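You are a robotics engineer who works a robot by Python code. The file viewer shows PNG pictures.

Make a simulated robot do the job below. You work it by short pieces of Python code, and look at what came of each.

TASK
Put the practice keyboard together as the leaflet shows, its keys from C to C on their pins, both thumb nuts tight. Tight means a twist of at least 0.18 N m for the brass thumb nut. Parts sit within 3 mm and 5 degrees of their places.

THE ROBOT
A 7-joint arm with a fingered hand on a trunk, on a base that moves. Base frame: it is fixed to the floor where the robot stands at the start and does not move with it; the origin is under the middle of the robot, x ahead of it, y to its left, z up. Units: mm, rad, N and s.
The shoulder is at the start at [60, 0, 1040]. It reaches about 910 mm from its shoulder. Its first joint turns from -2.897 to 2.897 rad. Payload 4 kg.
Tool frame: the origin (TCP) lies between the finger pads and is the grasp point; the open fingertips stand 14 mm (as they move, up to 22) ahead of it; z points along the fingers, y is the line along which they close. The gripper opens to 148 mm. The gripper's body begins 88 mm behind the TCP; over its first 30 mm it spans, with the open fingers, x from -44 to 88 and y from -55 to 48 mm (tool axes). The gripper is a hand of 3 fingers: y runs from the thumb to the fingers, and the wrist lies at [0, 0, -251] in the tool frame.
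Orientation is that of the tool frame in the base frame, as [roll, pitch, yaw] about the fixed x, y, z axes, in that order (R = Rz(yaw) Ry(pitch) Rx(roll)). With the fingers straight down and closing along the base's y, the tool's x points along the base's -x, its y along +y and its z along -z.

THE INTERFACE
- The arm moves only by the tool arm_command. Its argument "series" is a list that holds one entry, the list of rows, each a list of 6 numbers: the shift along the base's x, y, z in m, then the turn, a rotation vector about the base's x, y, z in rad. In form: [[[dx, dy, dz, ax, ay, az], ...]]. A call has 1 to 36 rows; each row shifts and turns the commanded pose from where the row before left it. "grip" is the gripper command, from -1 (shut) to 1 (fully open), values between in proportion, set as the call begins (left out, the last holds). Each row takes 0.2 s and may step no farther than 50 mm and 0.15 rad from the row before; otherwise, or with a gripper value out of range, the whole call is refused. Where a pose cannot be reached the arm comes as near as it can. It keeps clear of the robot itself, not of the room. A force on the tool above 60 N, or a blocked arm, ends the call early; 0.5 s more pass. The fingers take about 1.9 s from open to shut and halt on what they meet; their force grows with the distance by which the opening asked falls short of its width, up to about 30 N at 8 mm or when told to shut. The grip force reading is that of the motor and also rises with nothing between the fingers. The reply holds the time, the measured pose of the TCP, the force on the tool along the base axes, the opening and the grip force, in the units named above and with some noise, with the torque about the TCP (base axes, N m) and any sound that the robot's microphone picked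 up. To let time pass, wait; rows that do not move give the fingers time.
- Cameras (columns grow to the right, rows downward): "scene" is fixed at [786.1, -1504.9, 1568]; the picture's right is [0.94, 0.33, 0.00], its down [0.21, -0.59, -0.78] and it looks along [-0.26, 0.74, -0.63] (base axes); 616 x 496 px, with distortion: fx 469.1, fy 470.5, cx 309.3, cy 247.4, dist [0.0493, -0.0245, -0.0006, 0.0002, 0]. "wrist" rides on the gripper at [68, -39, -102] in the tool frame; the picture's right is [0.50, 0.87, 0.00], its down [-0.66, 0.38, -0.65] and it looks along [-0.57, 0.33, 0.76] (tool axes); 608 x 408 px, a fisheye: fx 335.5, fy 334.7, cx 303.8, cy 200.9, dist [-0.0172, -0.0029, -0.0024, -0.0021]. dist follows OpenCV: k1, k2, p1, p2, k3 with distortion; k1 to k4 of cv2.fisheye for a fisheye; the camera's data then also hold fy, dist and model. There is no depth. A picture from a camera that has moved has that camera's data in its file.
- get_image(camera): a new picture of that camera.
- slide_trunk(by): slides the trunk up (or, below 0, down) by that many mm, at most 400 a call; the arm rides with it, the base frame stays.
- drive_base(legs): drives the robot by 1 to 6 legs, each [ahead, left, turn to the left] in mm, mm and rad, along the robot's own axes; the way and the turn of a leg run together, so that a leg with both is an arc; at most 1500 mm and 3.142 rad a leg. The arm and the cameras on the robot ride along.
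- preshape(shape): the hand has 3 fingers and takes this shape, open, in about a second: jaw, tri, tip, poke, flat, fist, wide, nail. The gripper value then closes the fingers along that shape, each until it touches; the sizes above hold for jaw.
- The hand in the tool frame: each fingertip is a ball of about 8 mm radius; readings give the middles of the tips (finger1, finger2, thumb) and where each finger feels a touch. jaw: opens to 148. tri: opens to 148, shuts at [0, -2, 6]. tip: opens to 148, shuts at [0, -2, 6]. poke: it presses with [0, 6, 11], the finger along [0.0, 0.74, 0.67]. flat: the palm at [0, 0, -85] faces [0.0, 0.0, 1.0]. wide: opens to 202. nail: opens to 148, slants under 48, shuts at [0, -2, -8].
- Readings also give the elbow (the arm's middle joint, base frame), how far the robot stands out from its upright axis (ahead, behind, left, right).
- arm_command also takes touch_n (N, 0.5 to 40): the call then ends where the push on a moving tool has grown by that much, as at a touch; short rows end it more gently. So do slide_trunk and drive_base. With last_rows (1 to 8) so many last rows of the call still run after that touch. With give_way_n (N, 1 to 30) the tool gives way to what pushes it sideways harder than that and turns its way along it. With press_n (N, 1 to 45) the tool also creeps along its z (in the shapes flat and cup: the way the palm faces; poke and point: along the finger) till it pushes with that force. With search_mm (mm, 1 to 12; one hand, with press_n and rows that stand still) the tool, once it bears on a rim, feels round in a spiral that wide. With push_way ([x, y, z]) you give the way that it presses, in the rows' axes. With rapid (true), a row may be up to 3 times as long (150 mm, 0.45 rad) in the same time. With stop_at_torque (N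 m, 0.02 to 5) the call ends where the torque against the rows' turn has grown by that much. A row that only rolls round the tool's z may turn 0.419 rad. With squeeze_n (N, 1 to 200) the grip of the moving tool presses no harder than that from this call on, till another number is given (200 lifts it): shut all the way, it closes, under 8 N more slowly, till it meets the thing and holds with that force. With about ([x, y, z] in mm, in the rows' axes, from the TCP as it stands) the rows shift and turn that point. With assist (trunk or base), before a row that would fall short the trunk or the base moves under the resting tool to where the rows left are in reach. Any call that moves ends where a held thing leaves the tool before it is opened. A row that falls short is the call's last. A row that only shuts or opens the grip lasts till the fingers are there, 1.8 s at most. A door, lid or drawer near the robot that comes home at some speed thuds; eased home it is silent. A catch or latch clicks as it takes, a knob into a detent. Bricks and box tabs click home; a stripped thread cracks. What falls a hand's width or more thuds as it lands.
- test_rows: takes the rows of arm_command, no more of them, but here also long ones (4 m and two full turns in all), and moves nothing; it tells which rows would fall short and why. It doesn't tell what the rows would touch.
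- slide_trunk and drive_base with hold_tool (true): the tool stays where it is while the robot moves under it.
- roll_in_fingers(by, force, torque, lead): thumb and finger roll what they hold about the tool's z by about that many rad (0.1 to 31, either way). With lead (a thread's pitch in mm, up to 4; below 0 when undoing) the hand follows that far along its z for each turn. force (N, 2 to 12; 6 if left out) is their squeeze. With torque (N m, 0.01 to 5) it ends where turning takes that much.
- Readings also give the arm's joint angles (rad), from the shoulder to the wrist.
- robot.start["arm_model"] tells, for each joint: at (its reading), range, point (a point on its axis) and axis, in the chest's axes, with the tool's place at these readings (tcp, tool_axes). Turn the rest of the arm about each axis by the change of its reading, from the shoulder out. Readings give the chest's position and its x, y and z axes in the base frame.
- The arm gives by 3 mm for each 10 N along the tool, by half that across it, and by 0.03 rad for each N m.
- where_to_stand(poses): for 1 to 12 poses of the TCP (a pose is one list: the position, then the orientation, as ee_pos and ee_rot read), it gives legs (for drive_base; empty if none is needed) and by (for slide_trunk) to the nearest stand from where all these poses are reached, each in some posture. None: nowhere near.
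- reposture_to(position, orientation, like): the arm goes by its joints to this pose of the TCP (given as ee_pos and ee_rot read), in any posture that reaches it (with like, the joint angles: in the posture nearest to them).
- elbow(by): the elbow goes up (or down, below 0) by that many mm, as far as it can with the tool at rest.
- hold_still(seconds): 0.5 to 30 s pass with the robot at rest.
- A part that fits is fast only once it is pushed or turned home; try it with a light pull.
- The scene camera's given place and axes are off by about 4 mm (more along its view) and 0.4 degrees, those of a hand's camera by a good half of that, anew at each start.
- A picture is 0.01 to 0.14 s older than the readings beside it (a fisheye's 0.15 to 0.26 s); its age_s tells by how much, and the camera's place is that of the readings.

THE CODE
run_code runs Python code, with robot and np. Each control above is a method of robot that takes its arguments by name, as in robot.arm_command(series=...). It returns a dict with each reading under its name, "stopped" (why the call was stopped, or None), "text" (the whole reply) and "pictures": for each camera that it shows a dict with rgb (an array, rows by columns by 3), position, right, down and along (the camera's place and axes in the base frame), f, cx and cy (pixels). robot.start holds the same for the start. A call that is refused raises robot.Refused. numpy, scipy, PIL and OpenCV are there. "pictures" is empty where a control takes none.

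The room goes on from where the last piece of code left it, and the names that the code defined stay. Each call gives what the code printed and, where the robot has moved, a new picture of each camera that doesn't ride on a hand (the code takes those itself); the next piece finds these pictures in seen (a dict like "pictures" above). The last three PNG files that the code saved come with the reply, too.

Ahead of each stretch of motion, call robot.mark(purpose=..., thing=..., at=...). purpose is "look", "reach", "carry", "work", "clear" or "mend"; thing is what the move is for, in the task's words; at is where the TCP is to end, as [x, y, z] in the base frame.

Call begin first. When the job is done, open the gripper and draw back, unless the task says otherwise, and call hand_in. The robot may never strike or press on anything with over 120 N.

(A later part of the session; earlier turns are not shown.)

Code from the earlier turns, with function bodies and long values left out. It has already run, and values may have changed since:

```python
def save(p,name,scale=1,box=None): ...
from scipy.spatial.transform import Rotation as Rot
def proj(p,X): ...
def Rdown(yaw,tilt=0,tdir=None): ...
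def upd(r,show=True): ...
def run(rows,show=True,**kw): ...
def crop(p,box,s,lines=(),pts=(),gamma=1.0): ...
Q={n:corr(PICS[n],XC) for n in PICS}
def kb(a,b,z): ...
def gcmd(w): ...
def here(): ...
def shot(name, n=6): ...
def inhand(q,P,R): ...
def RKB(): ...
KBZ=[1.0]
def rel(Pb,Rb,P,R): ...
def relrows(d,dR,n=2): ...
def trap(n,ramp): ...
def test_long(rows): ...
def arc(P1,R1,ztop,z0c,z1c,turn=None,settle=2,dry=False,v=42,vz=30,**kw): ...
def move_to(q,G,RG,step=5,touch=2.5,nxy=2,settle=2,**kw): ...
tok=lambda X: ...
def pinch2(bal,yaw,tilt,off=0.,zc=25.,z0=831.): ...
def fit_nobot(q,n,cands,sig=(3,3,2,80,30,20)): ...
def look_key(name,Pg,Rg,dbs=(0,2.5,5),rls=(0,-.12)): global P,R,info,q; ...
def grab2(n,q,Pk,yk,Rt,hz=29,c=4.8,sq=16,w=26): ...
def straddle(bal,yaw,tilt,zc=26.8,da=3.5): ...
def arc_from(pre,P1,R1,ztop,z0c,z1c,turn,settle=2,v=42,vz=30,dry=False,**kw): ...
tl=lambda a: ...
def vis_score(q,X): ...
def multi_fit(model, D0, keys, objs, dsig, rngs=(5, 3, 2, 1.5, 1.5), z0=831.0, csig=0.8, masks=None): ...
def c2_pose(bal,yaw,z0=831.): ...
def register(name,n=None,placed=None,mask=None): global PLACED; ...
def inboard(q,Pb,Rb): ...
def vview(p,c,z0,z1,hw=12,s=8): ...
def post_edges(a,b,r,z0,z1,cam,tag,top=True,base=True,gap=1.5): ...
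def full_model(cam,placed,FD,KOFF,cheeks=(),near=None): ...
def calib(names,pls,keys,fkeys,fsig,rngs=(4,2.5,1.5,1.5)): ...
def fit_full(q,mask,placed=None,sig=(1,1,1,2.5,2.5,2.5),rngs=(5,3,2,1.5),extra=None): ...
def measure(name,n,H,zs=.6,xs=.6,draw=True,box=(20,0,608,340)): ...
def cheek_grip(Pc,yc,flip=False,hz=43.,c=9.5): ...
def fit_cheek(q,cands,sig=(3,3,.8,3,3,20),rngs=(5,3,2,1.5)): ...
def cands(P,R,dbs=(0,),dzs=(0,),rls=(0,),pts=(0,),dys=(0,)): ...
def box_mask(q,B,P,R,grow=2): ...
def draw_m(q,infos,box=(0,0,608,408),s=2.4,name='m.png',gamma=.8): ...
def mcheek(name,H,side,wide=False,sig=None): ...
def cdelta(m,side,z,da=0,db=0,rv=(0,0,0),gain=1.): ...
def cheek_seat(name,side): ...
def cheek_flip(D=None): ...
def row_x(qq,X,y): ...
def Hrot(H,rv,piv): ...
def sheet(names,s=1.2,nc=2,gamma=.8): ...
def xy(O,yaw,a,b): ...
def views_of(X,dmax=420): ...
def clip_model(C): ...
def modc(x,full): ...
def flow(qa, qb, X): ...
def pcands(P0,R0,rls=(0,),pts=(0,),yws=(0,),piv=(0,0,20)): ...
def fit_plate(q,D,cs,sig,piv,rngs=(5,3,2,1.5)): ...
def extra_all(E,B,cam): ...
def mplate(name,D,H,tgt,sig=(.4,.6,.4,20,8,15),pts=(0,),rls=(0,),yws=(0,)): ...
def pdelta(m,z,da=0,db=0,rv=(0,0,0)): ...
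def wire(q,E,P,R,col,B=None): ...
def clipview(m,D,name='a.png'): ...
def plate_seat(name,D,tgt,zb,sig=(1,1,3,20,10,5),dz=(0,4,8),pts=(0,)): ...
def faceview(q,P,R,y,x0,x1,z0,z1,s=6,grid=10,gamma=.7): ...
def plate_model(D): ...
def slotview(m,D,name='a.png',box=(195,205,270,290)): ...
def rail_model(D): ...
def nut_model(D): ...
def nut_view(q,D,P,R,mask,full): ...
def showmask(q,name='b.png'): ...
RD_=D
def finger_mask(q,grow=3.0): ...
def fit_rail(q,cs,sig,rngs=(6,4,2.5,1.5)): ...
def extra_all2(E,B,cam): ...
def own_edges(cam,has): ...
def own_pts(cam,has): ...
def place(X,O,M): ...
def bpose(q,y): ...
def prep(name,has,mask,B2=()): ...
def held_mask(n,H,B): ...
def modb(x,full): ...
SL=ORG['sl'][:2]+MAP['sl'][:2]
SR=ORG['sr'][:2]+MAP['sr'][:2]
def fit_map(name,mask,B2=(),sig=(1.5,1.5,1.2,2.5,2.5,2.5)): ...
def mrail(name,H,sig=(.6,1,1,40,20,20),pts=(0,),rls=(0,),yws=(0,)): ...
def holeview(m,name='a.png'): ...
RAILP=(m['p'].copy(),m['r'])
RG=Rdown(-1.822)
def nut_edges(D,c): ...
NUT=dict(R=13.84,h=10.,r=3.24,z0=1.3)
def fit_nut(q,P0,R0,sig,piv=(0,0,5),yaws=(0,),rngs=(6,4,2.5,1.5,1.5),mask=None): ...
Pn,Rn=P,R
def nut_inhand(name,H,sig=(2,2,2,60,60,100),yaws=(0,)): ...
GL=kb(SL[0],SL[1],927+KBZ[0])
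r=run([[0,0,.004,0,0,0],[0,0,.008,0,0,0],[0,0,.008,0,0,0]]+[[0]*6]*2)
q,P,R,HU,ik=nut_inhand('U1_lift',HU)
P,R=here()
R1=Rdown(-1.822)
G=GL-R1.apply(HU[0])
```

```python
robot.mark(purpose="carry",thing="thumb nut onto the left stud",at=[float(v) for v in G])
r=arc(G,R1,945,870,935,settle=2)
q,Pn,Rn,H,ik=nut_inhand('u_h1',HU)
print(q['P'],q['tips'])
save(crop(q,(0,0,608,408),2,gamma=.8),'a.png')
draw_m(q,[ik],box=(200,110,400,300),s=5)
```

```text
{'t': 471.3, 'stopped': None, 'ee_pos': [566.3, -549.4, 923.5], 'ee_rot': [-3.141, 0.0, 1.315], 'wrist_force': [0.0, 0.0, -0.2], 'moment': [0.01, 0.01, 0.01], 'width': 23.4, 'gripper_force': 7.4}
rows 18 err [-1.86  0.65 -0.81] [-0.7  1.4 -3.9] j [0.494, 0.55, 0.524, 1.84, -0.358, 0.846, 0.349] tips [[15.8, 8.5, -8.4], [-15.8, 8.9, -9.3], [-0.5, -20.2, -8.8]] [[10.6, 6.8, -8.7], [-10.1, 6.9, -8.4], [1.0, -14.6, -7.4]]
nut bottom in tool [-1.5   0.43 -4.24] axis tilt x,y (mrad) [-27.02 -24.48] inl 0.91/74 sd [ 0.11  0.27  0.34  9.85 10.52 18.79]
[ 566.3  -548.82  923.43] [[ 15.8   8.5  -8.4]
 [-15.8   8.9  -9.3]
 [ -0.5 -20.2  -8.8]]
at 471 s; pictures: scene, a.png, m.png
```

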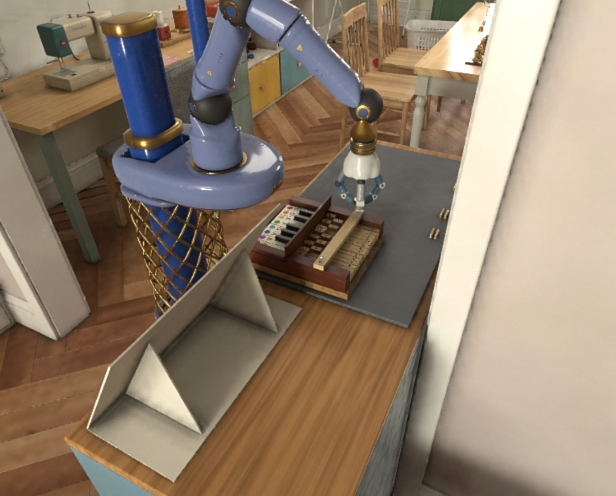

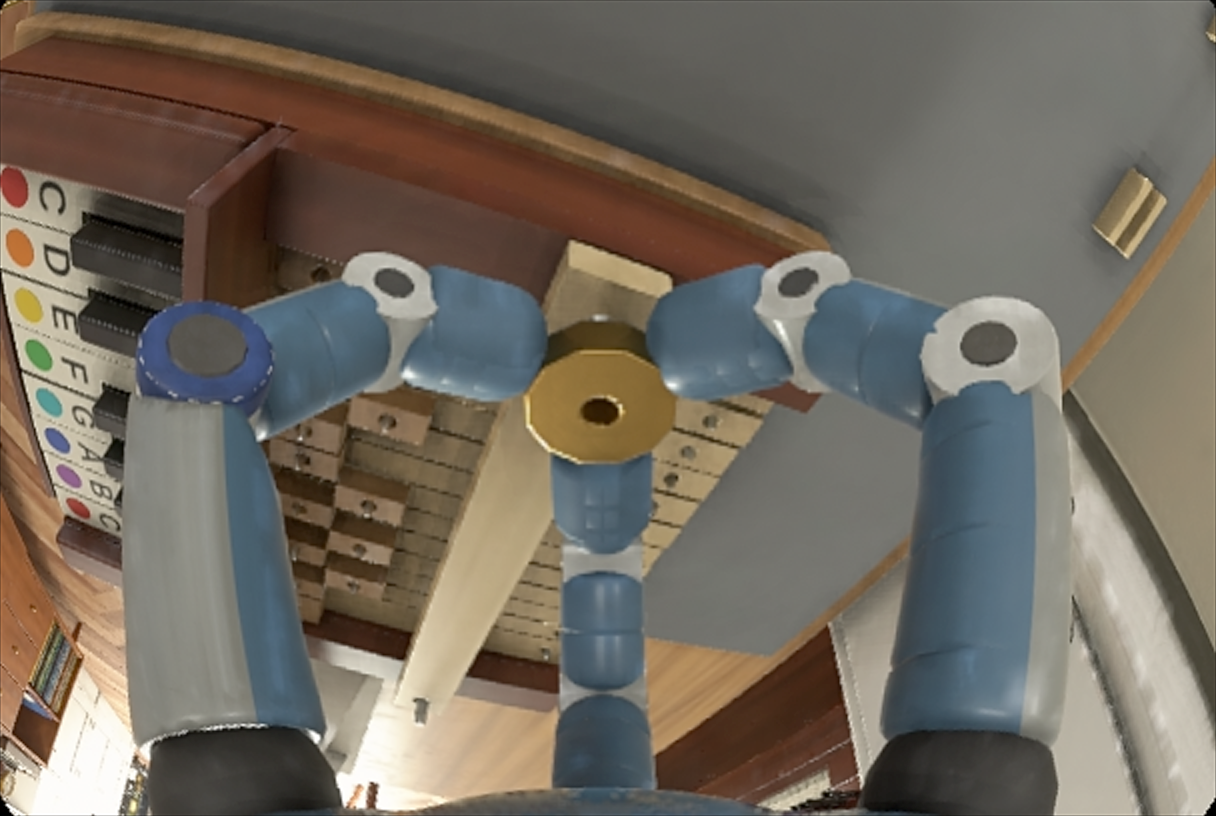

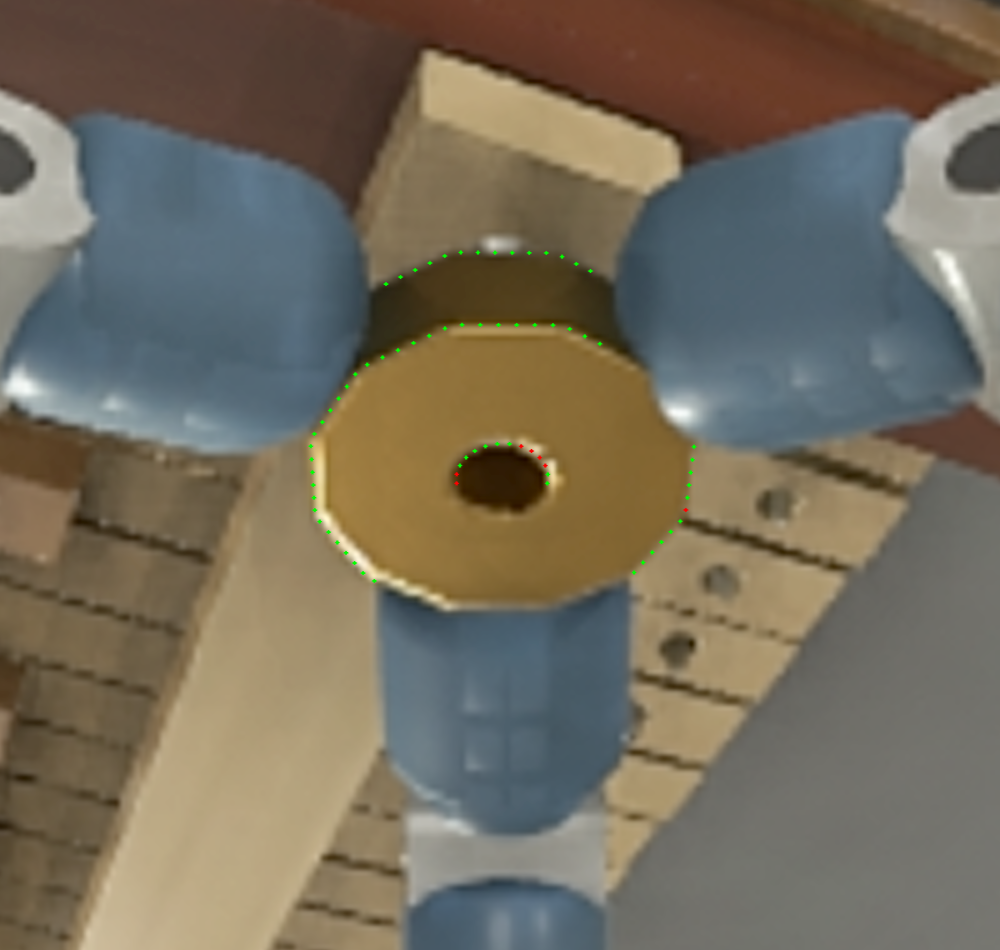

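```python
def board_nut(name,Pn,Rn):
    q=Q[name]; Pr=kb(*RAILP[0])+[0,0,KBZ[0]]; Rr=RKB()*Rot.from_euler('z',RAILP[1].as_euler('xyz')[2])
    mask=finger_mask(q,3)|box_mask(q,rail_model(RD_)[1],Pr,Rr,3)|box_mask(q,[([-14,-14,0],[14,14,10])],Pn,Rn,3)
    Pb,Rb,info=fit_map(name,mask); return Pb,Rb,info,mask
Pb,Rb,info,mask=board_nut('u_h1',Pn,Rn)
print(info['x'],info['sd'],info['inl'],info['n'])
p,R_=rel(Pb,Rb,Pn,Rn); print('nut bottom in board',p,'axis',R_.apply([0,0,1])*1000,'SL',SL)
L=[]
for S in (SL,SR):
    for z in (904.8,916.7):
        c=np.array([[S[0]+3*np.cos(t),S[1]+3*np.sin(t),z-860] for t in np.linspace(0,2*np.pi,30)]); L.append((proj(q,Pb+Rb.apply(c)),(255,0,0)))
draw_m(q,[info],s=2.2)
save(np.hstack([crop(q,(280,140,320,180),14,lines=L),crop(q,(280,140,320,180),14),crop(q,(190,335,230,375),14,lines=L)]),'a.png')
```

```text
[-1.27 -1.36  0.99  1.54 -2.32 -0.38] [0.16 0.15 0.14 0.65 0.48 0.58] 0.8209459459459459 592
nut bottom in board [ 64.56  24.46 925.44] axis [ 31.32  26.12 999.17] SL [65.53 22.18]
at 471 s; pictures: m.png, a.png
```

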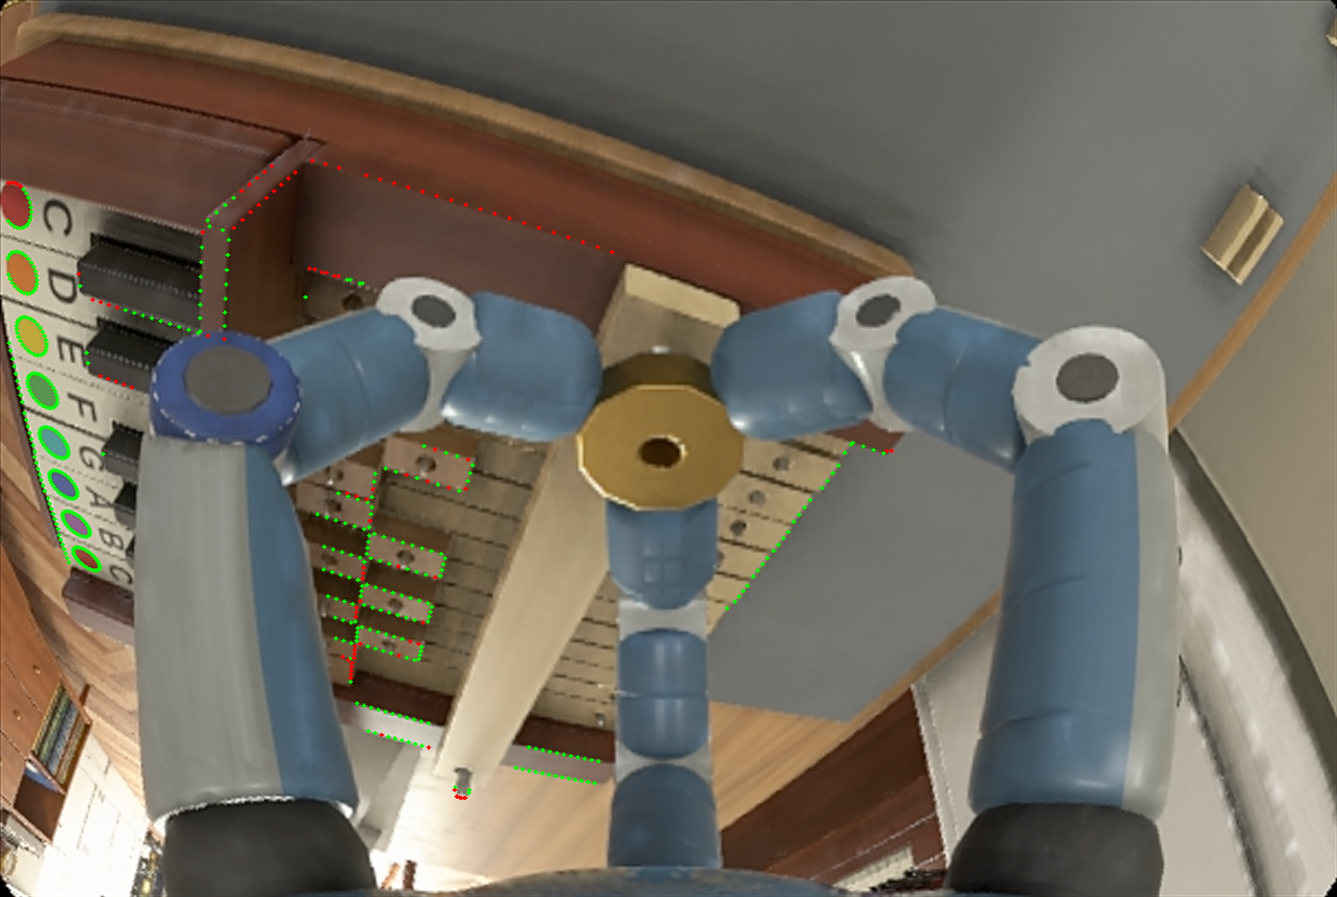

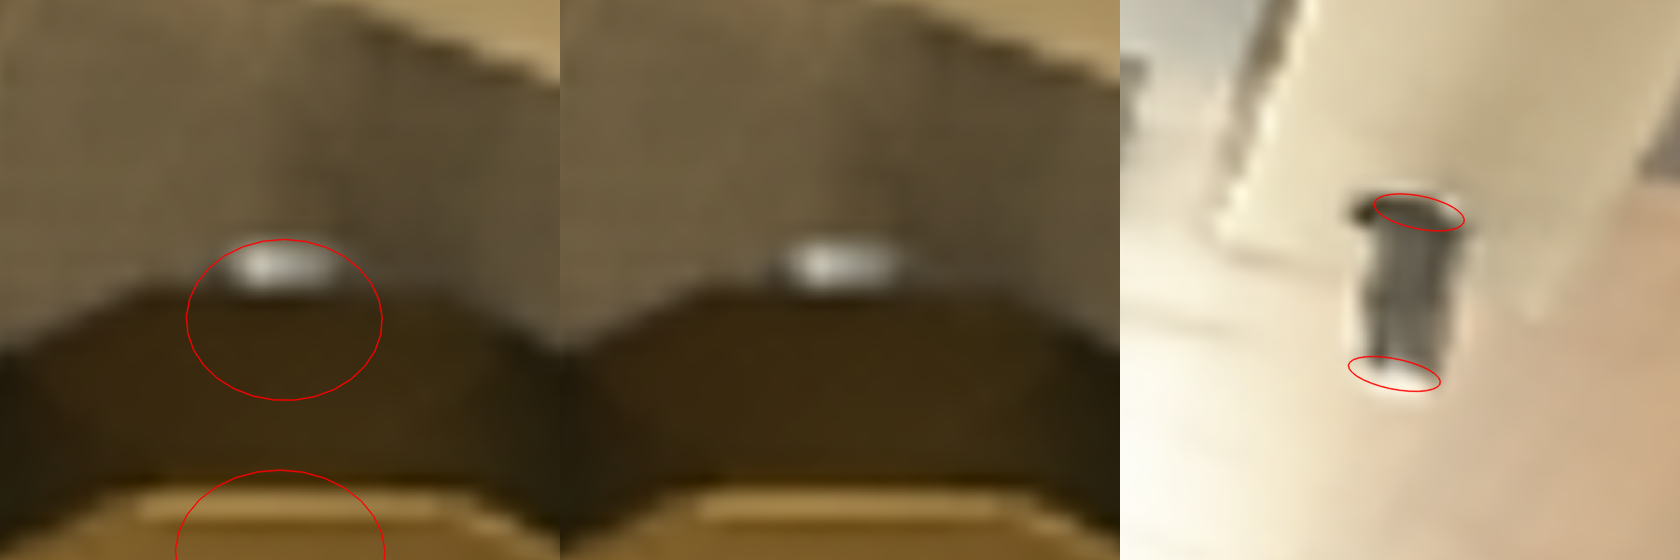

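```python
d=RKB().apply([SL[0]-p[0],SL[1]-p[1],0])+[0,0,-(p[2]-916.7-2.8)]
print(d)
r=move_to(q,q['P']+d,Rdown(-1.822),step=2.5,touch=2.5)
q,Pn,Rn,H,ik=nut_inhand('u_h2',H)
Pb,Rb,info,mask=board_nut('u_h2',Pn,Rn)
print(info['x'],info['sd'],info['inl'],info['n'])
p,R_=rel(Pb,Rb,Pn,Rn); print('nut bottom in board',p,'axis',R_.apply([0,0,1])*1000,'SL',SL,q['P'])
draw_m(q,[info,ik],s=2.2)
```

```text
[ 0.68 -2.38 -5.94]
{'t': 472.5, 'stopped': None, 'ee_pos': [569.1, -552.0, 916.8], 'ee_rot': [-3.141, 0.002, 1.324], 'wrist_force': [-0.2, 0.1, -1.1], 'moment': [0.0, 0.01, 0.02], 'width': 23.4, 'gripper_force': 7.3}
[0.18, 0.16, -0.49] [[15.8, 8.5, -8.4], [-15.8, 8.9, -9.3], [-0.5, -20.2, -8.8]] [[11.5, 5.8, -8.9], [-9.3, 7.2, -9.6], [1.1, -14.0, -8.6]]
nut bottom in tool [-1.54  0.43 -4.2 ] axis tilt x,y (mrad) [-26.64 -23.52] inl 0.90/71 sd [ 0.11  0.28  0.33  9.84 11.42 19.47]
[ 0.63 -1.21  0.49  0.17 -2.44 -1.37] [0.15 0.13 0.15 0.65 0.46 0.54] 0.8242990654205608 535
nut bottom in board [ 66.28  21.37 920.34] axis [ 29.9   26.07 999.21] SL [65.53 22.18] [ 569.46 -552.07  917.97]
at 473 s; pictures: scene, m.png
```

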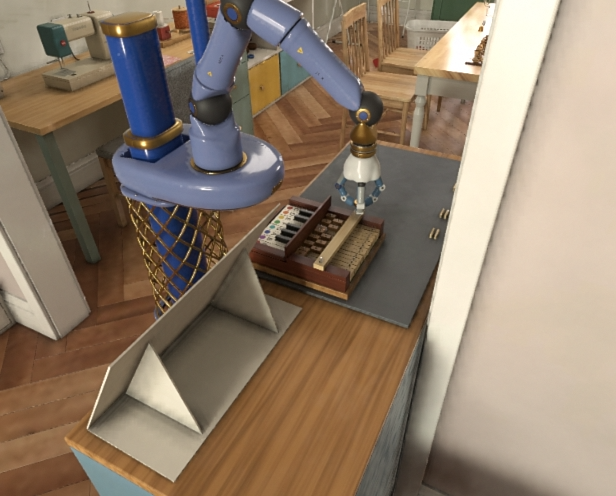

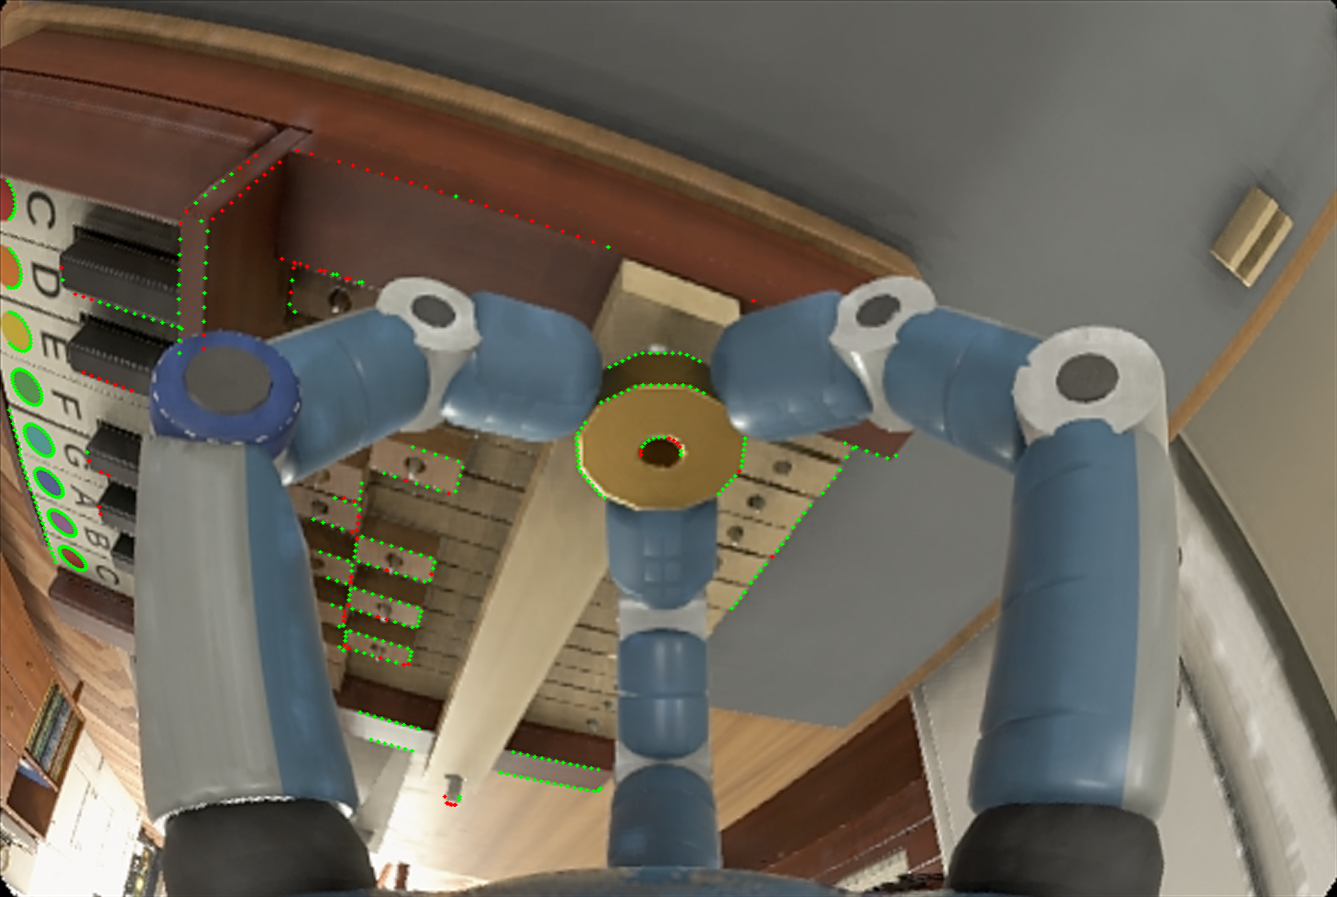

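```python
dxy=RKB().apply([-.45,.45,0])
rows=[[dxy[0]/1000,dxy[1]/1000,-.0012,0,0,0]]+[[0,0,-.0009,0,0,0]]*7+[[0]*6]*3
r=run(rows,touch_n=1.5,last_rows=3); print(r['text'])
def look_nut(name,S,H):
    q,Pn,Rn,H,ik=nut_inhand(name,H)
    Pb,Rb,info,mask=board_nut(name,Pn,Rn)
    p,R_=rel(Pb,Rb,Pn,Rn); print('board fit',info['x'],'inl %.2f/%d'%(info['inl'],info['n'])); print('nut bottom in board',p,'off',p[:2]-S,'axis',R_.apply([0,0,1])[:2]*1000,'yaw',R_.as_euler('xyz')[2],'TCP',q['P'])
    draw_m(q,[info,ik],s=2.2); return q,p,H
q,p,H=look_nut('u_h3',SL,H)
```

```text
{'t': 474.7, 'stopped': None, 'ee_pos': [567.5, -551.6, 915.5], 'ee_rot': [3.141, 0.002, 1.324], 'wrist_force': [-0.4, 0.0, 0.2], 'moment': [-0.04, 0.02, 0.01], 'width': 22.9, 'gripper_force': 6.7}
t: 474.7
ee_pos: [567.5, -551.6, 915.5]
ee_rot: [3.141, 0.002, 1.324]
wrist_force: [-0.4, 0.0, 0.2]
mean force: [0.32, -0.03, 0.8]
moment: [-0.04, 0.02, 0.01]
width: 22.9
gripper_force: 6.7
shape: nail
fingertips: [[15.8, 8.5, -8.4], [-16.2, 9.1, -9.3], [-0.5, -20.2, -8.8]]
touch: [[10.9, 6.0, -8.6], [-10.1, 6.4, -8.9], [1.3, -13.2, -9.8]]
joint angles: [0.492, 0.565, 0.517, 1.841, -0.368, 0.831, 0.342]
elbow: [305.6, -560.7, 1357.7]
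joints allow a turn about the tool's z of: [3.84, -3.84]
a touch in row 4; it went on from row 9
trunk travel left (down, up): [-527.0, 63.0]
robot x, y, heading: [67.3, -449.9, -0.111]
stands out: [561.0, 319.0, 310.0, 285.0]
chest position: [65.5, -452.3, 1091.2]
chest axes: [[0.9936, -0.1128, 0.0], [0.1128, 0.9936, 0.0], [0.0001, 0.0, 1.0]]
nut bottom in tool [-1.84  0.49 -4.37] axis tilt x,y (mrad) [-34.82   8.35] inl 0.90/72 sd [ 0.11  0.29  0.32 10.41 11.96 18.84]
board fit [-1.09 -1.19  0.56  1.07 -2.61 -0.5 ] inl 0.83/526
nut bottom in board [ 65.28  21.65 918.11] off [-0.24 -0.53] axis [-0.71 38.51] yaw 0.07367912000772103 TCP [ 566.89 -551.24  915.56]
at 475 s; pictures: scene, m.png
```

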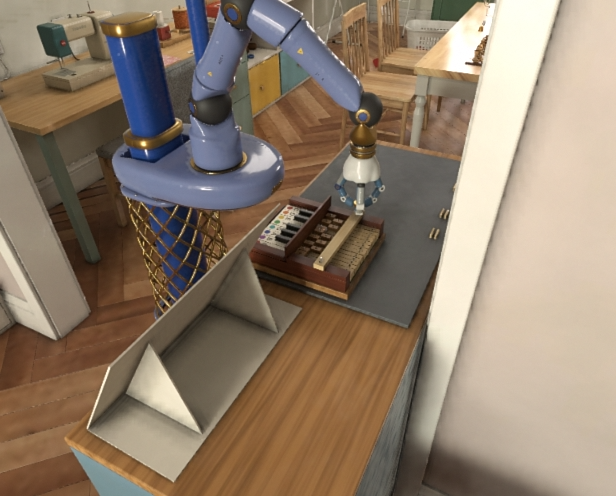

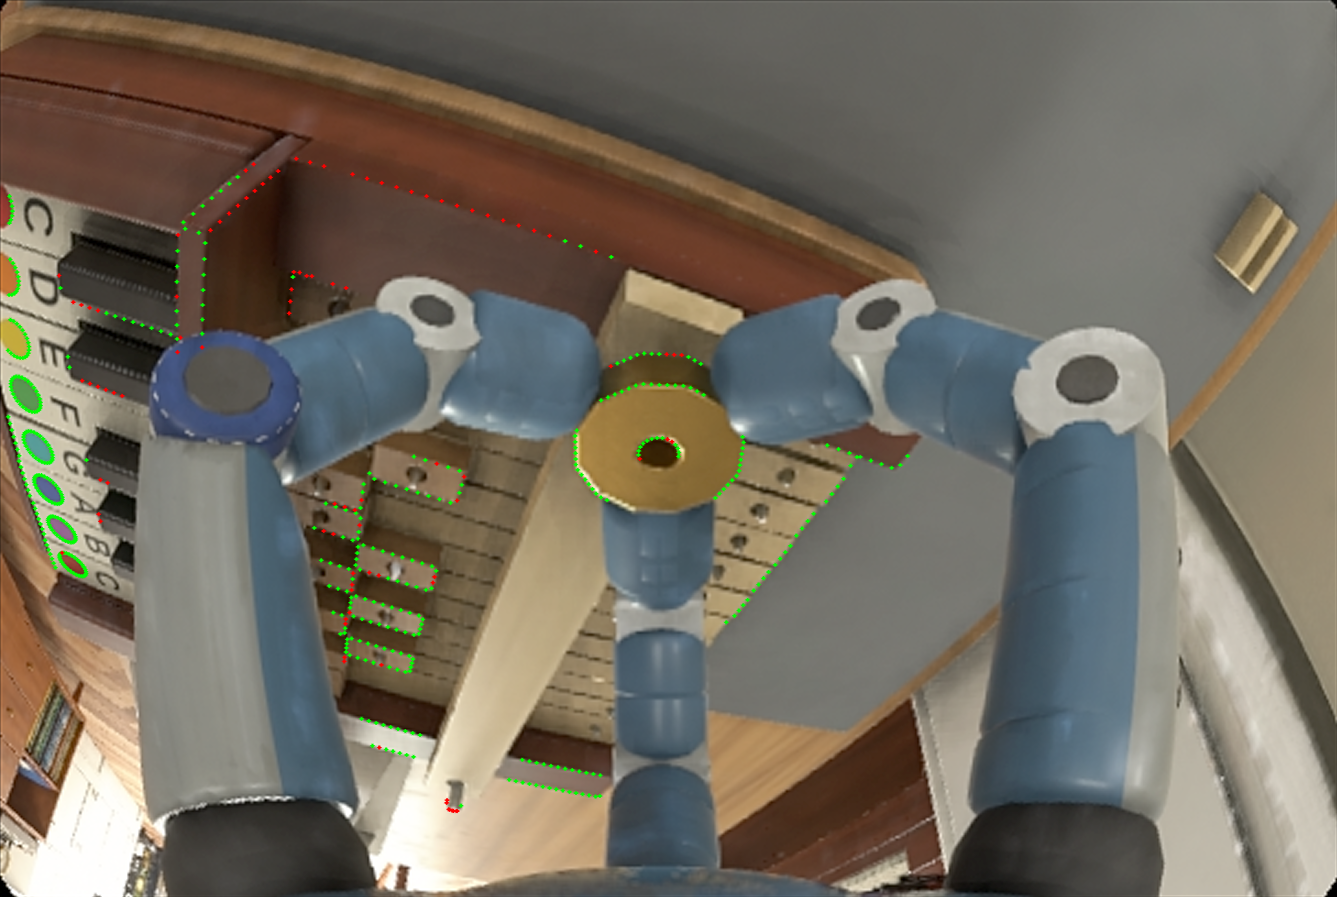

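```python
P,R=here()
robot.mark(purpose="work",thing="start the left thumb nut on its thread",at=[float(v) for v in P])
def turnrows(ang,vmax=.148):
    n=2
    while np.diff(trap(n,2)).max()*abs(ang)>vmax: n+=1
    return [[0,0,0,0,0,float(a)] for a in np.diff(trap(n,2))*ang]
rows=turnrows(-2.5); print(len(rows),test_long(rows))
ab=R.apply([-.3,-1.35,-9])
r=run(rows+[[0]*6]*2,press_n=2.0,stop_at_torque=.12,about=[float(v) for v in ab]); print(r['text'])
q,p,H=look_nut('u_h4',SL,H)
```

```text
19 every row is in reach
fingertips at the last pose, as now bent (base frame): [[566.0, -570.0, 924.0], [554.0, -540.0, 924.0], [586.0, -544.0, 924.0]]
{'t': 479.3, 'stopped': None, 'ee_pos': [565.7, -551.6, 907.2], 'ee_rot': [-3.139, -0.004, -1.182], 'wrist_force': [2.7, 0.7, 0.9], 'moment': [0.02, 0.0, -0.01], 'width': 22.4, 'gripper_force': 7.0}
t: 479.3
ee_pos: [565.7, -551.6, 907.2]
ee_rot: [-3.139, -0.004, -1.182]
wrist_force: [2.7, 0.7, 0.9]
mean force: [2.86, -1.17, 1.99]
moment: [0.02, 0.0, -0.01]
width: 22.4
gripper_force: 7.0
shape: nail
fingertips: [[16.9, 8.2, -8.9], [-14.4, 7.4, -9.5], [-0.5, -20.2, -8.8]]
touch: [[11.0, 5.7, -9.0], [-9.8, 6.2, -8.4], [1.9, -15.7, -9.1]]
joint angles: [-0.014, 0.524, -0.136, 1.857, 0.094, 0.764, 2.47]
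elbow: [323.8, -483.9, 1365.6]
joints allow a turn about the tool's z of: [1.222, -6.283]
trunk travel left (down, up): [-527.0, 63.0]
robot x, y, heading: [67.3, -449.9, -0.111]
stands out: [603.0, 319.0, 310.0, 285.0]
chest position: [65.7, -452.3, 1091.2]
chest axes: [[0.9936, -0.1128, -0.0003], [0.1128, 0.9936, 0.0], [0.0003, 0.0, 1.0]]
nut bottom in tool [-0.79  0.04 -4.57] axis tilt x,y (mrad) [-13.78   2.94] inl 0.84/67 sd [ 0.12  0.34  0.38 12.27 11.27 20.68]
board fit [-0.14 -0.5   0.64 -1.12 -2.58  1.38] inl 0.82/381
nut bottom in board [ 63.32  22.71 910.44] off [-2.21  0.53] axis [ 8.41 -9.07] yaw -2.3945782930942277 TCP [ 566.35 -552.17  907.6 ]
at 479 s; pictures: scene, m.png
```

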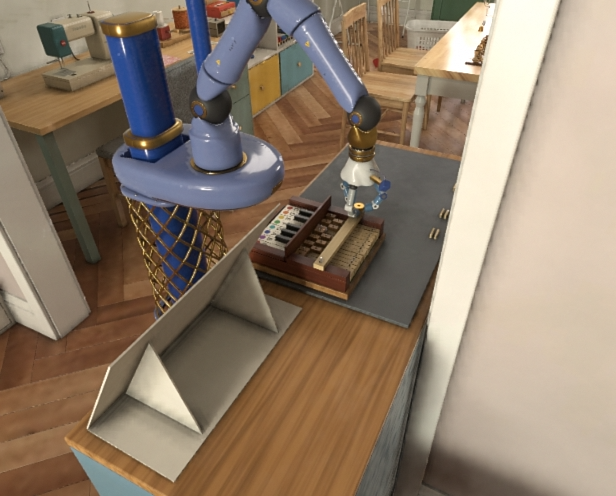

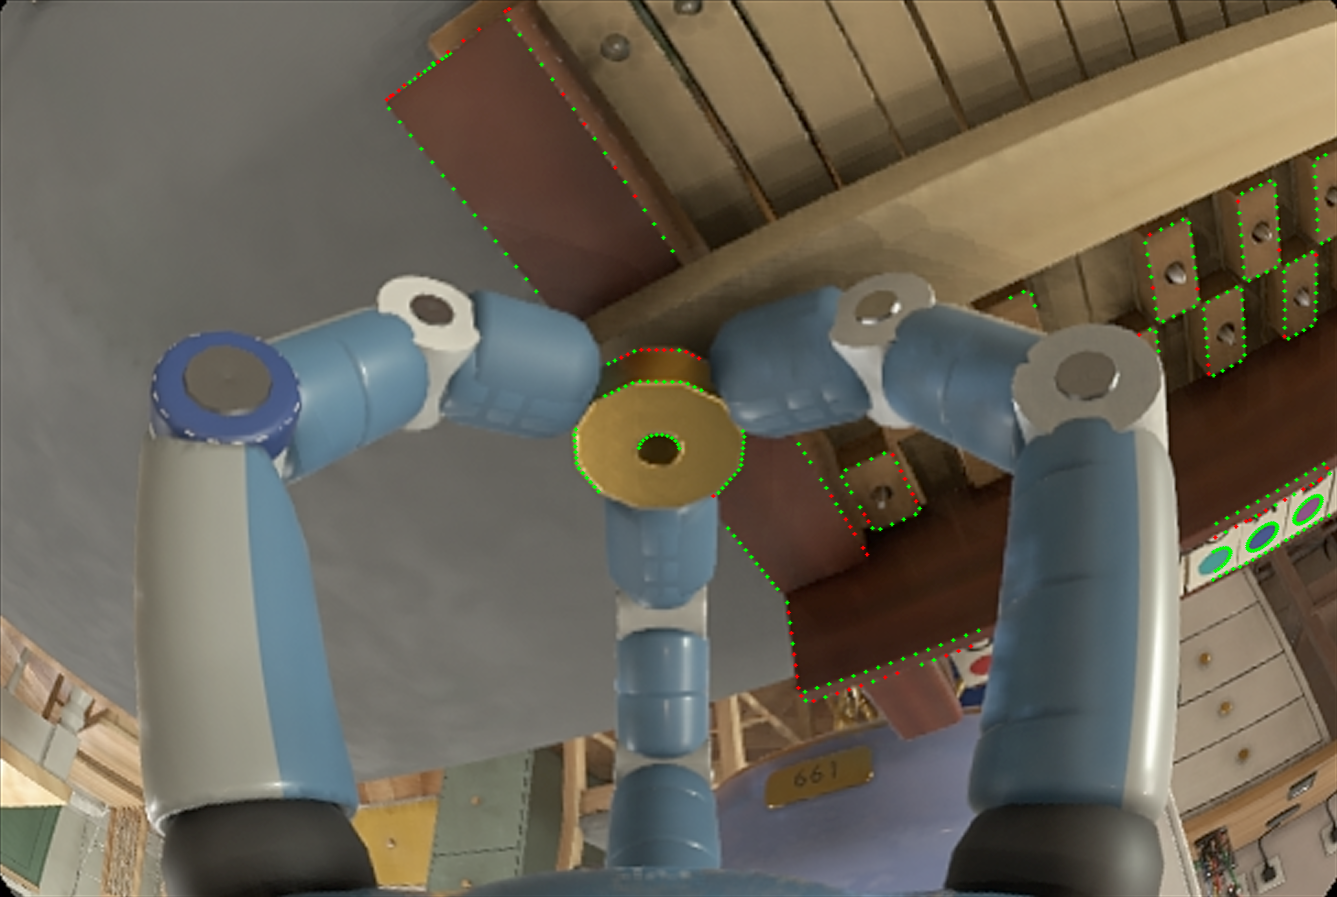

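```python
r=run(relrows([1.3,-.6,1.4],Rot.identity(),2)+[[0]*6]*3); print(r['mean force'],r['fingertips'],r['touch'])
q,p,H=look_nut('u_h5',SL,H)
```

```text
{'t': 480.4, 'stopped': None, 'ee_pos': [565.3, -552.2, 907.2], 'ee_rot': [-3.14, -0.003, -1.18], 'wrist_force': [-0.1, 0.7, -0.4], 'moment': [0.0, 0.02, 0.02], 'width': 22.3, 'gripper_force': 7.7}
[-0.14, 1.58, -0.76] [[15.5, 8.1, -9.2], [-15.6, 8.8, -8.8], [-0.8, -20.2, -7.6]] [[11.8, 6.1, -9.3], [-9.7, 6.6, -7.8], [1.7, -13.6, -8.0]]
nut bottom in tool [-1.35  0.29 -4.08] axis tilt x,y (mrad) [-13.18  10.2 ] inl 0.79/68 sd [ 0.12  0.37  0.39 12.68 13.26 22.07]
board fit [-0.73  0.08 -0.13 -0.7  -2.76  0.17] inl 0.86/383
nut bottom in board [ 63.58  22.59 910.7 ] off [-1.95  0.42] axis [16.05 -5.71] yaw -2.3956010692576637 TCP [ 566.53 -552.04  907.59]
at 480 s; pictures: scene, m.png
```

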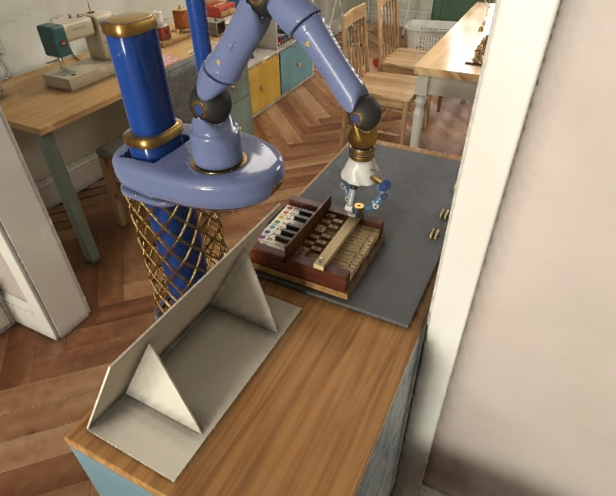

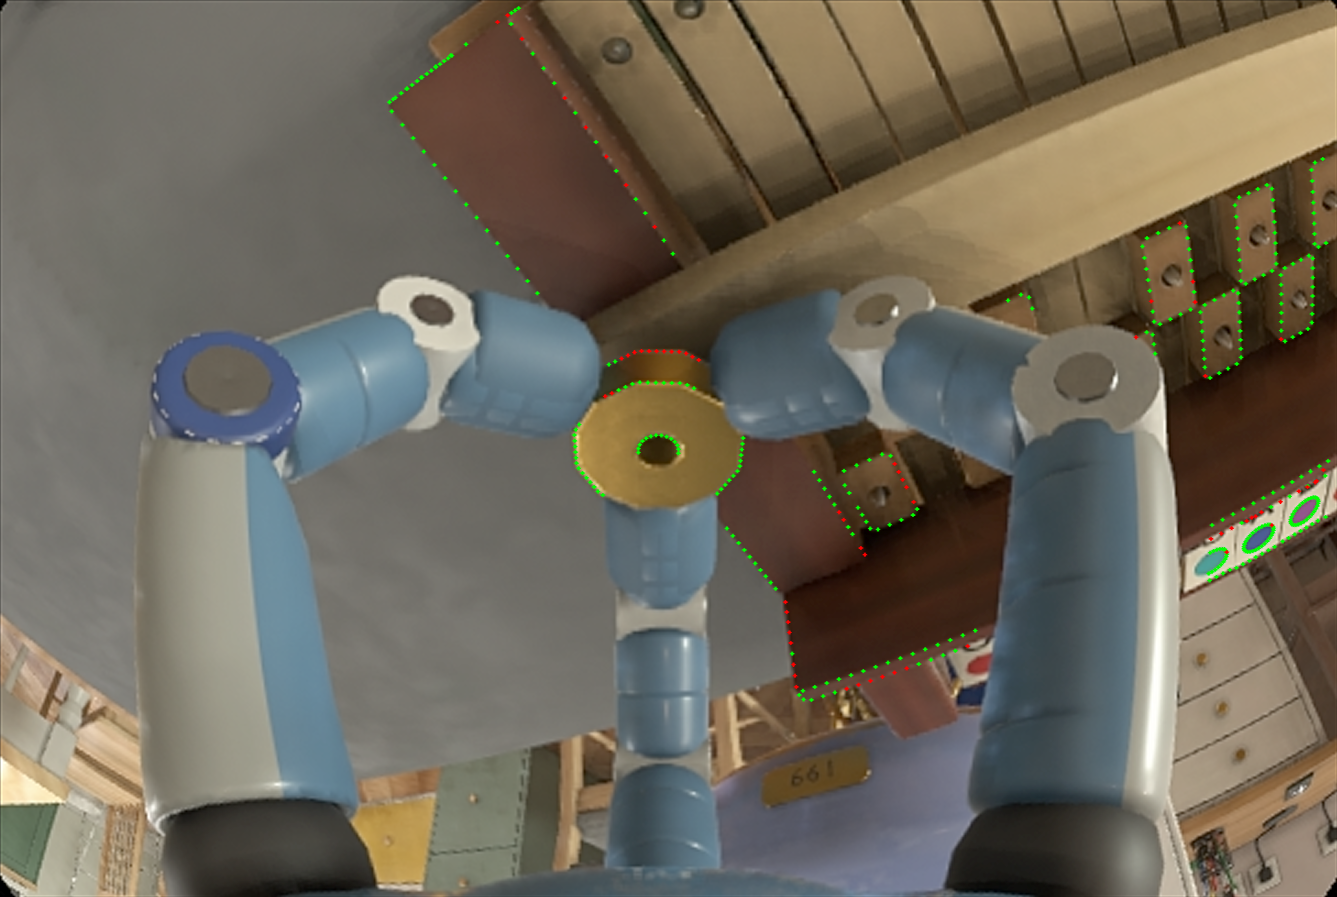

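```python
P,R=here()
robot.mark(purpose="work",thing="screw the left thumb nut down",at=[float(P[0]),float(P[1]),float(P[2]-3)])
r=upd(robot.roll_in_fingers(by=6.3,force=6,torque=.1,lead=.3)); print(r['text'])
q=shot('u_r1'); save(crop(q,(0,0,608,408),2,gamma=.8),'a.png')
```

```text
{'t': 507.5, 'stopped': None, 'ee_pos': [567.5, -553.1, 907.4], 'ee_rot': [-3.14, -0.002, -1.199], 'wrist_force': [-0.3, -0.4, -0.8], 'moment': [-0.01, -0.01, 0.05], 'width': 31.2, 'gripper_force': 0.1}
t: 507.5
ee_pos: [567.5, -553.1, 907.4]
ee_rot: [-3.14, -0.002, -1.199]
wrist_force: [-0.3, -0.4, -0.8]
mean force: [-0.15, 0.17, -0.08]
moment: [-0.01, -0.01, 0.05]
width: 31.2
gripper_force: 0.1
shape: nail
fingertips: [[20.8, 11.4, -8.2], [-21.6, 11.6, -7.8], [0.0, -23.5, -9.2]]
joint angles: [-0.316, 0.586, -0.531, 1.847, 0.396, 0.812, 2.239]
elbow: [337.6, -434.0, 1354.6]
trunk travel left (down, up): [-527.0, 63.0]
robot x, y, heading: [67.3, -449.9, -0.111]
stands out: [604.0, 319.0, 310.0, 285.0]
chest position: [65.5, -452.2, 1091.4]
chest axes: [[0.9936, -0.1128, -0.0001], [0.1128, 0.9936, -0.0001], [0.0001, 0.0001, 1.0]]
fingers rolled: 6.301
strokes: 3
at 508 s; pictures: scene, a.png
```

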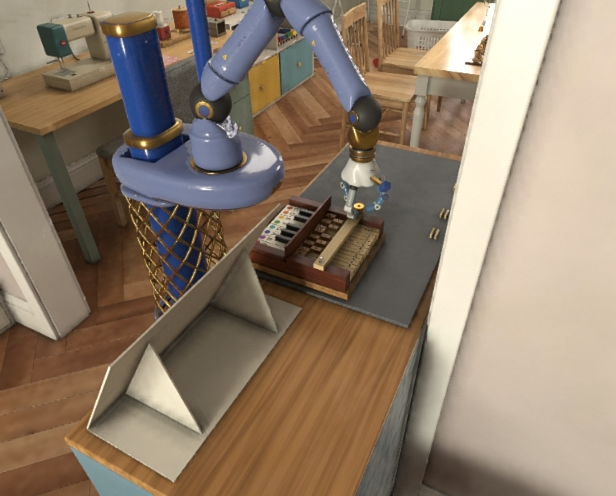

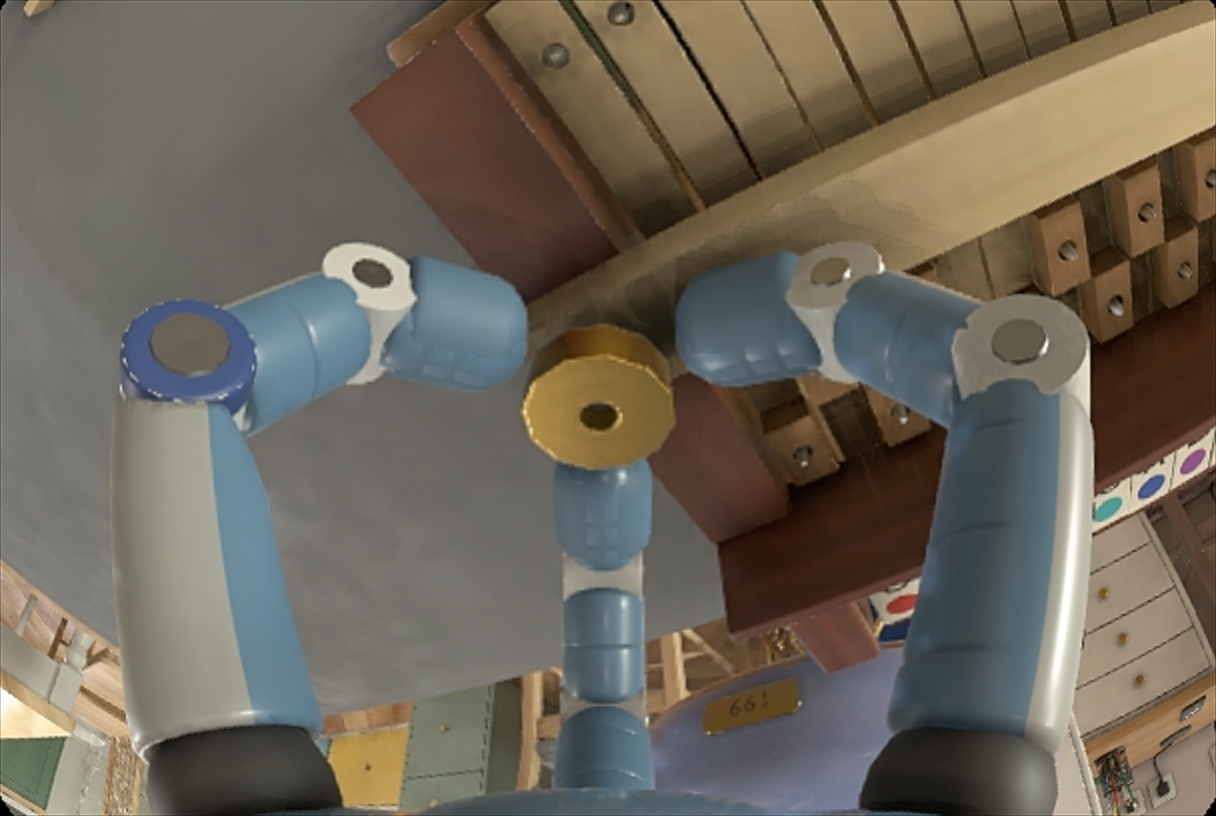

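```python
def nut_on_stud(name,S,z0,yaws=(0,.13,.26,.39),draw=True):
    q=Q[name] if name in Q else shot(name)
    Pb,Rb,info,mask=board_nut(name,kb(S[0],S[1],z0+KBZ[0]),RKB())
    P0=Pb+Rb.apply([S[0],S[1],z0-860])
    P,R,ik=fit_nut(q,P0,Rb,(.02,.02,3,1,1,200),yaws=yaws); p,R_=rel(Pb,Rb,P,R)
    P2,R2,ik2=fit_nut(q,P,R,(2,2,2,40,40,100)); p2,R2_=rel(Pb,Rb,P2,R2)
    print(name,'on axis: z %.2f yaw %.3f inl %.2f/%d'%(p[2],R_.as_euler('xyz')[2]%(np.pi/6),ik['inl'],ik['n']),'| free: off',p2[:2]-S,'z %.2f'%p2[2],'axis',R2_.apply([0,0,1])[:2]*1000,'inl %.2f'%ik2['inl'],'| in tool',inhand(q,P2,R2)[0],'board inl %.2f'%info['inl'])
    if draw: draw_m(q,[info,ik],s=2.2)
    return p,p2,Pb,Rb
for n,z in (('u_h3',918),('u_h4',911),('u_h5',911),('u_r1',910)): o=nut_on_stud(n,SL,z)
print(NUT)
```

```text
u_h3 on axis: z 917.66 yaw 0.119 inl 0.47/70 | free: off [-0.25 -0.47] z 918.13 axis [-1.63 35.66] inl 0.92 | in tool [-1.79  0.47 -4.4 ] board inl 0.83
u_h4 on axis: z 912.88 yaw 0.110 inl 0.53/49 | free: off [-1.53  0.09] z 911.08 axis [-7.29  1.81] inl 0.81 | in tool [-0.07 -0.35 -5.21] board inl 0.82
u_h5 on axis: z 912.74 yaw 0.221 inl 0.37/49 | free: off [-1.08 -0.08] z 911.50 axis [-5.44 -1.54] inl 0.78 | in tool [-0.49 -0.22 -4.88] board inl 0.86
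u_r1 on axis: z 912.21 yaw 0.074 inl 0.40/85 | free: off [-1.4   0.16] z 910.26 axis [-1.78 -2.42] inl 0.87 | in tool [-2.18  0.86 -4.56] board inl 0.80
{'R': 13.84, 'h': 10.0, 'r': 3.24, 'z0': 1.3}
at 508 s; pictures: m.png
```

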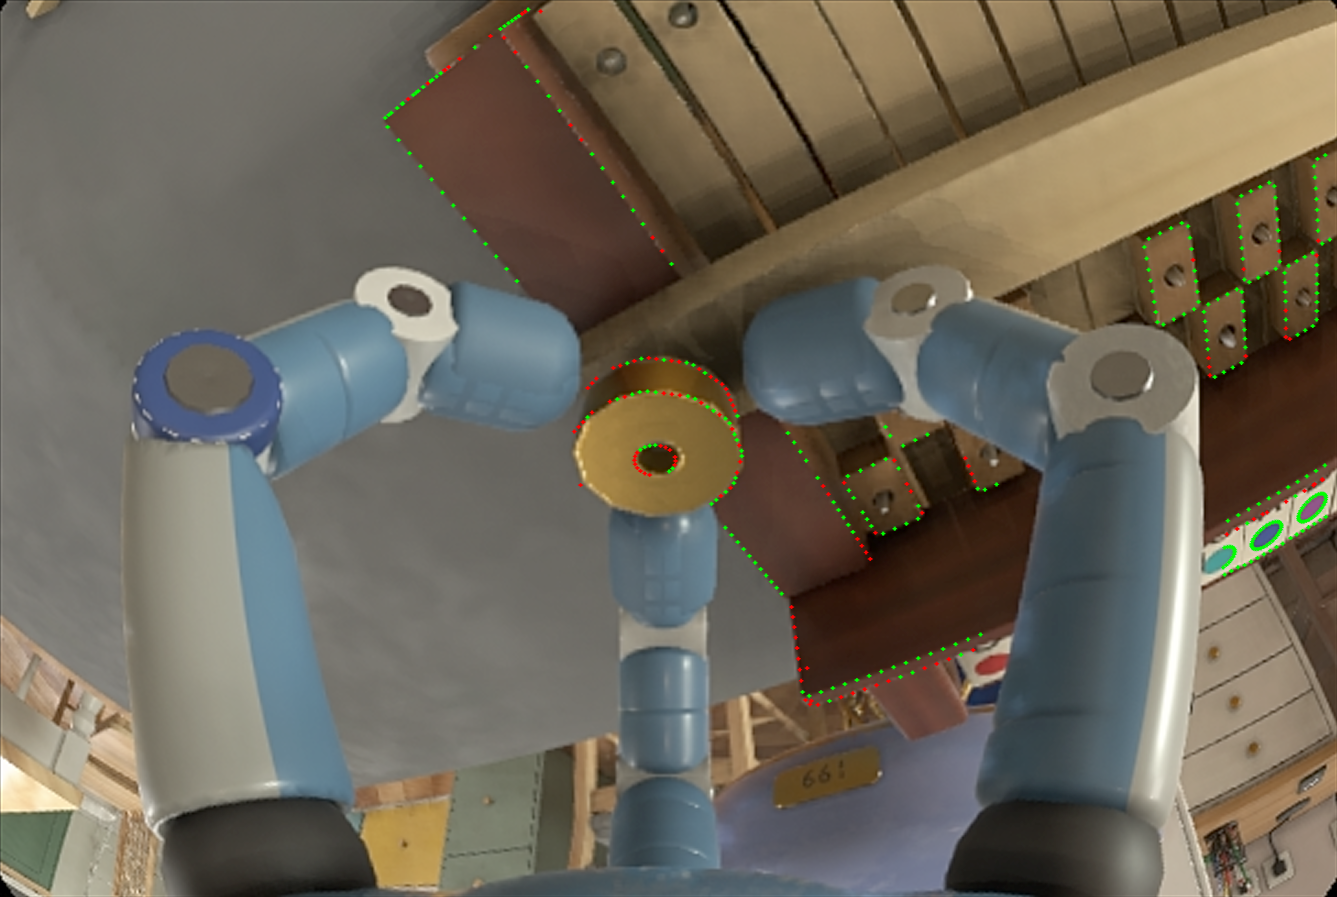

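```python
r=upd(robot.roll_in_fingers(by=31,force=6,torque=.1,lead=.6)); print(r['text'])
q=shot('u_r2'); o=nut_on_stud('u_r2',SL+np.array([-1.4,.16]),905.5)
save(crop(q,(200,110,400,300),5,gamma=.8),'a.png')
```

```text
{'t': 574.6, 'stopped': None, 'ee_pos': [568.6, -555.4, 905.7], 'ee_rot': [-3.12, 0.005, -0.851], 'wrist_force': [0.3, 0.2, 0.8], 'moment': [-0.04, -0.02, 0.01], 'width': 31.5, 'gripper_force': 0.1}
t: 574.6
ee_pos: [568.6, -555.4, 905.7]
ee_rot: [-3.12, 0.005, -0.851]
wrist_force: [0.3, 0.2, 0.8]
mean force: [-0.37, -0.1, -0.07]
moment: [-0.04, -0.02, 0.01]
width: 31.5
gripper_force: 0.1
shape: nail
fingertips: [[20.8, 11.4, -8.2], [-21.3, 13.9, -8.1], [0.5, -24.7, -7.9]]
joint angles: [-0.288, 0.583, -0.511, 1.854, 0.414, 0.803, 1.866]
elbow: [337.8, -439.8, 1353.9]
trunk travel left (down, up): [-528.0, 62.0]
robot x, y, heading: [67.3, -449.9, -0.111]
stands out: [616.0, 319.0, 310.0, 285.0]
chest position: [65.5, -452.2, 1091.4]
chest axes: [[0.9936, -0.1128, -0.0001], [0.1128, 0.9936, -0.0001], [0.0001, 0.0001, 1.0]]
fingers rolled: 15.272
strokes: 7
u_r2 on axis: z 908.23 yaw 0.367 inl 0.45/108 | free: off [-0.07 -0.25] z 908.26 axis [-11.55  -5.2 ] inl 0.86 | in tool [-2.76 -0.92 -4.71] board inl 0.80
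at 575 s; pictures: scene, m.png, a.png
```

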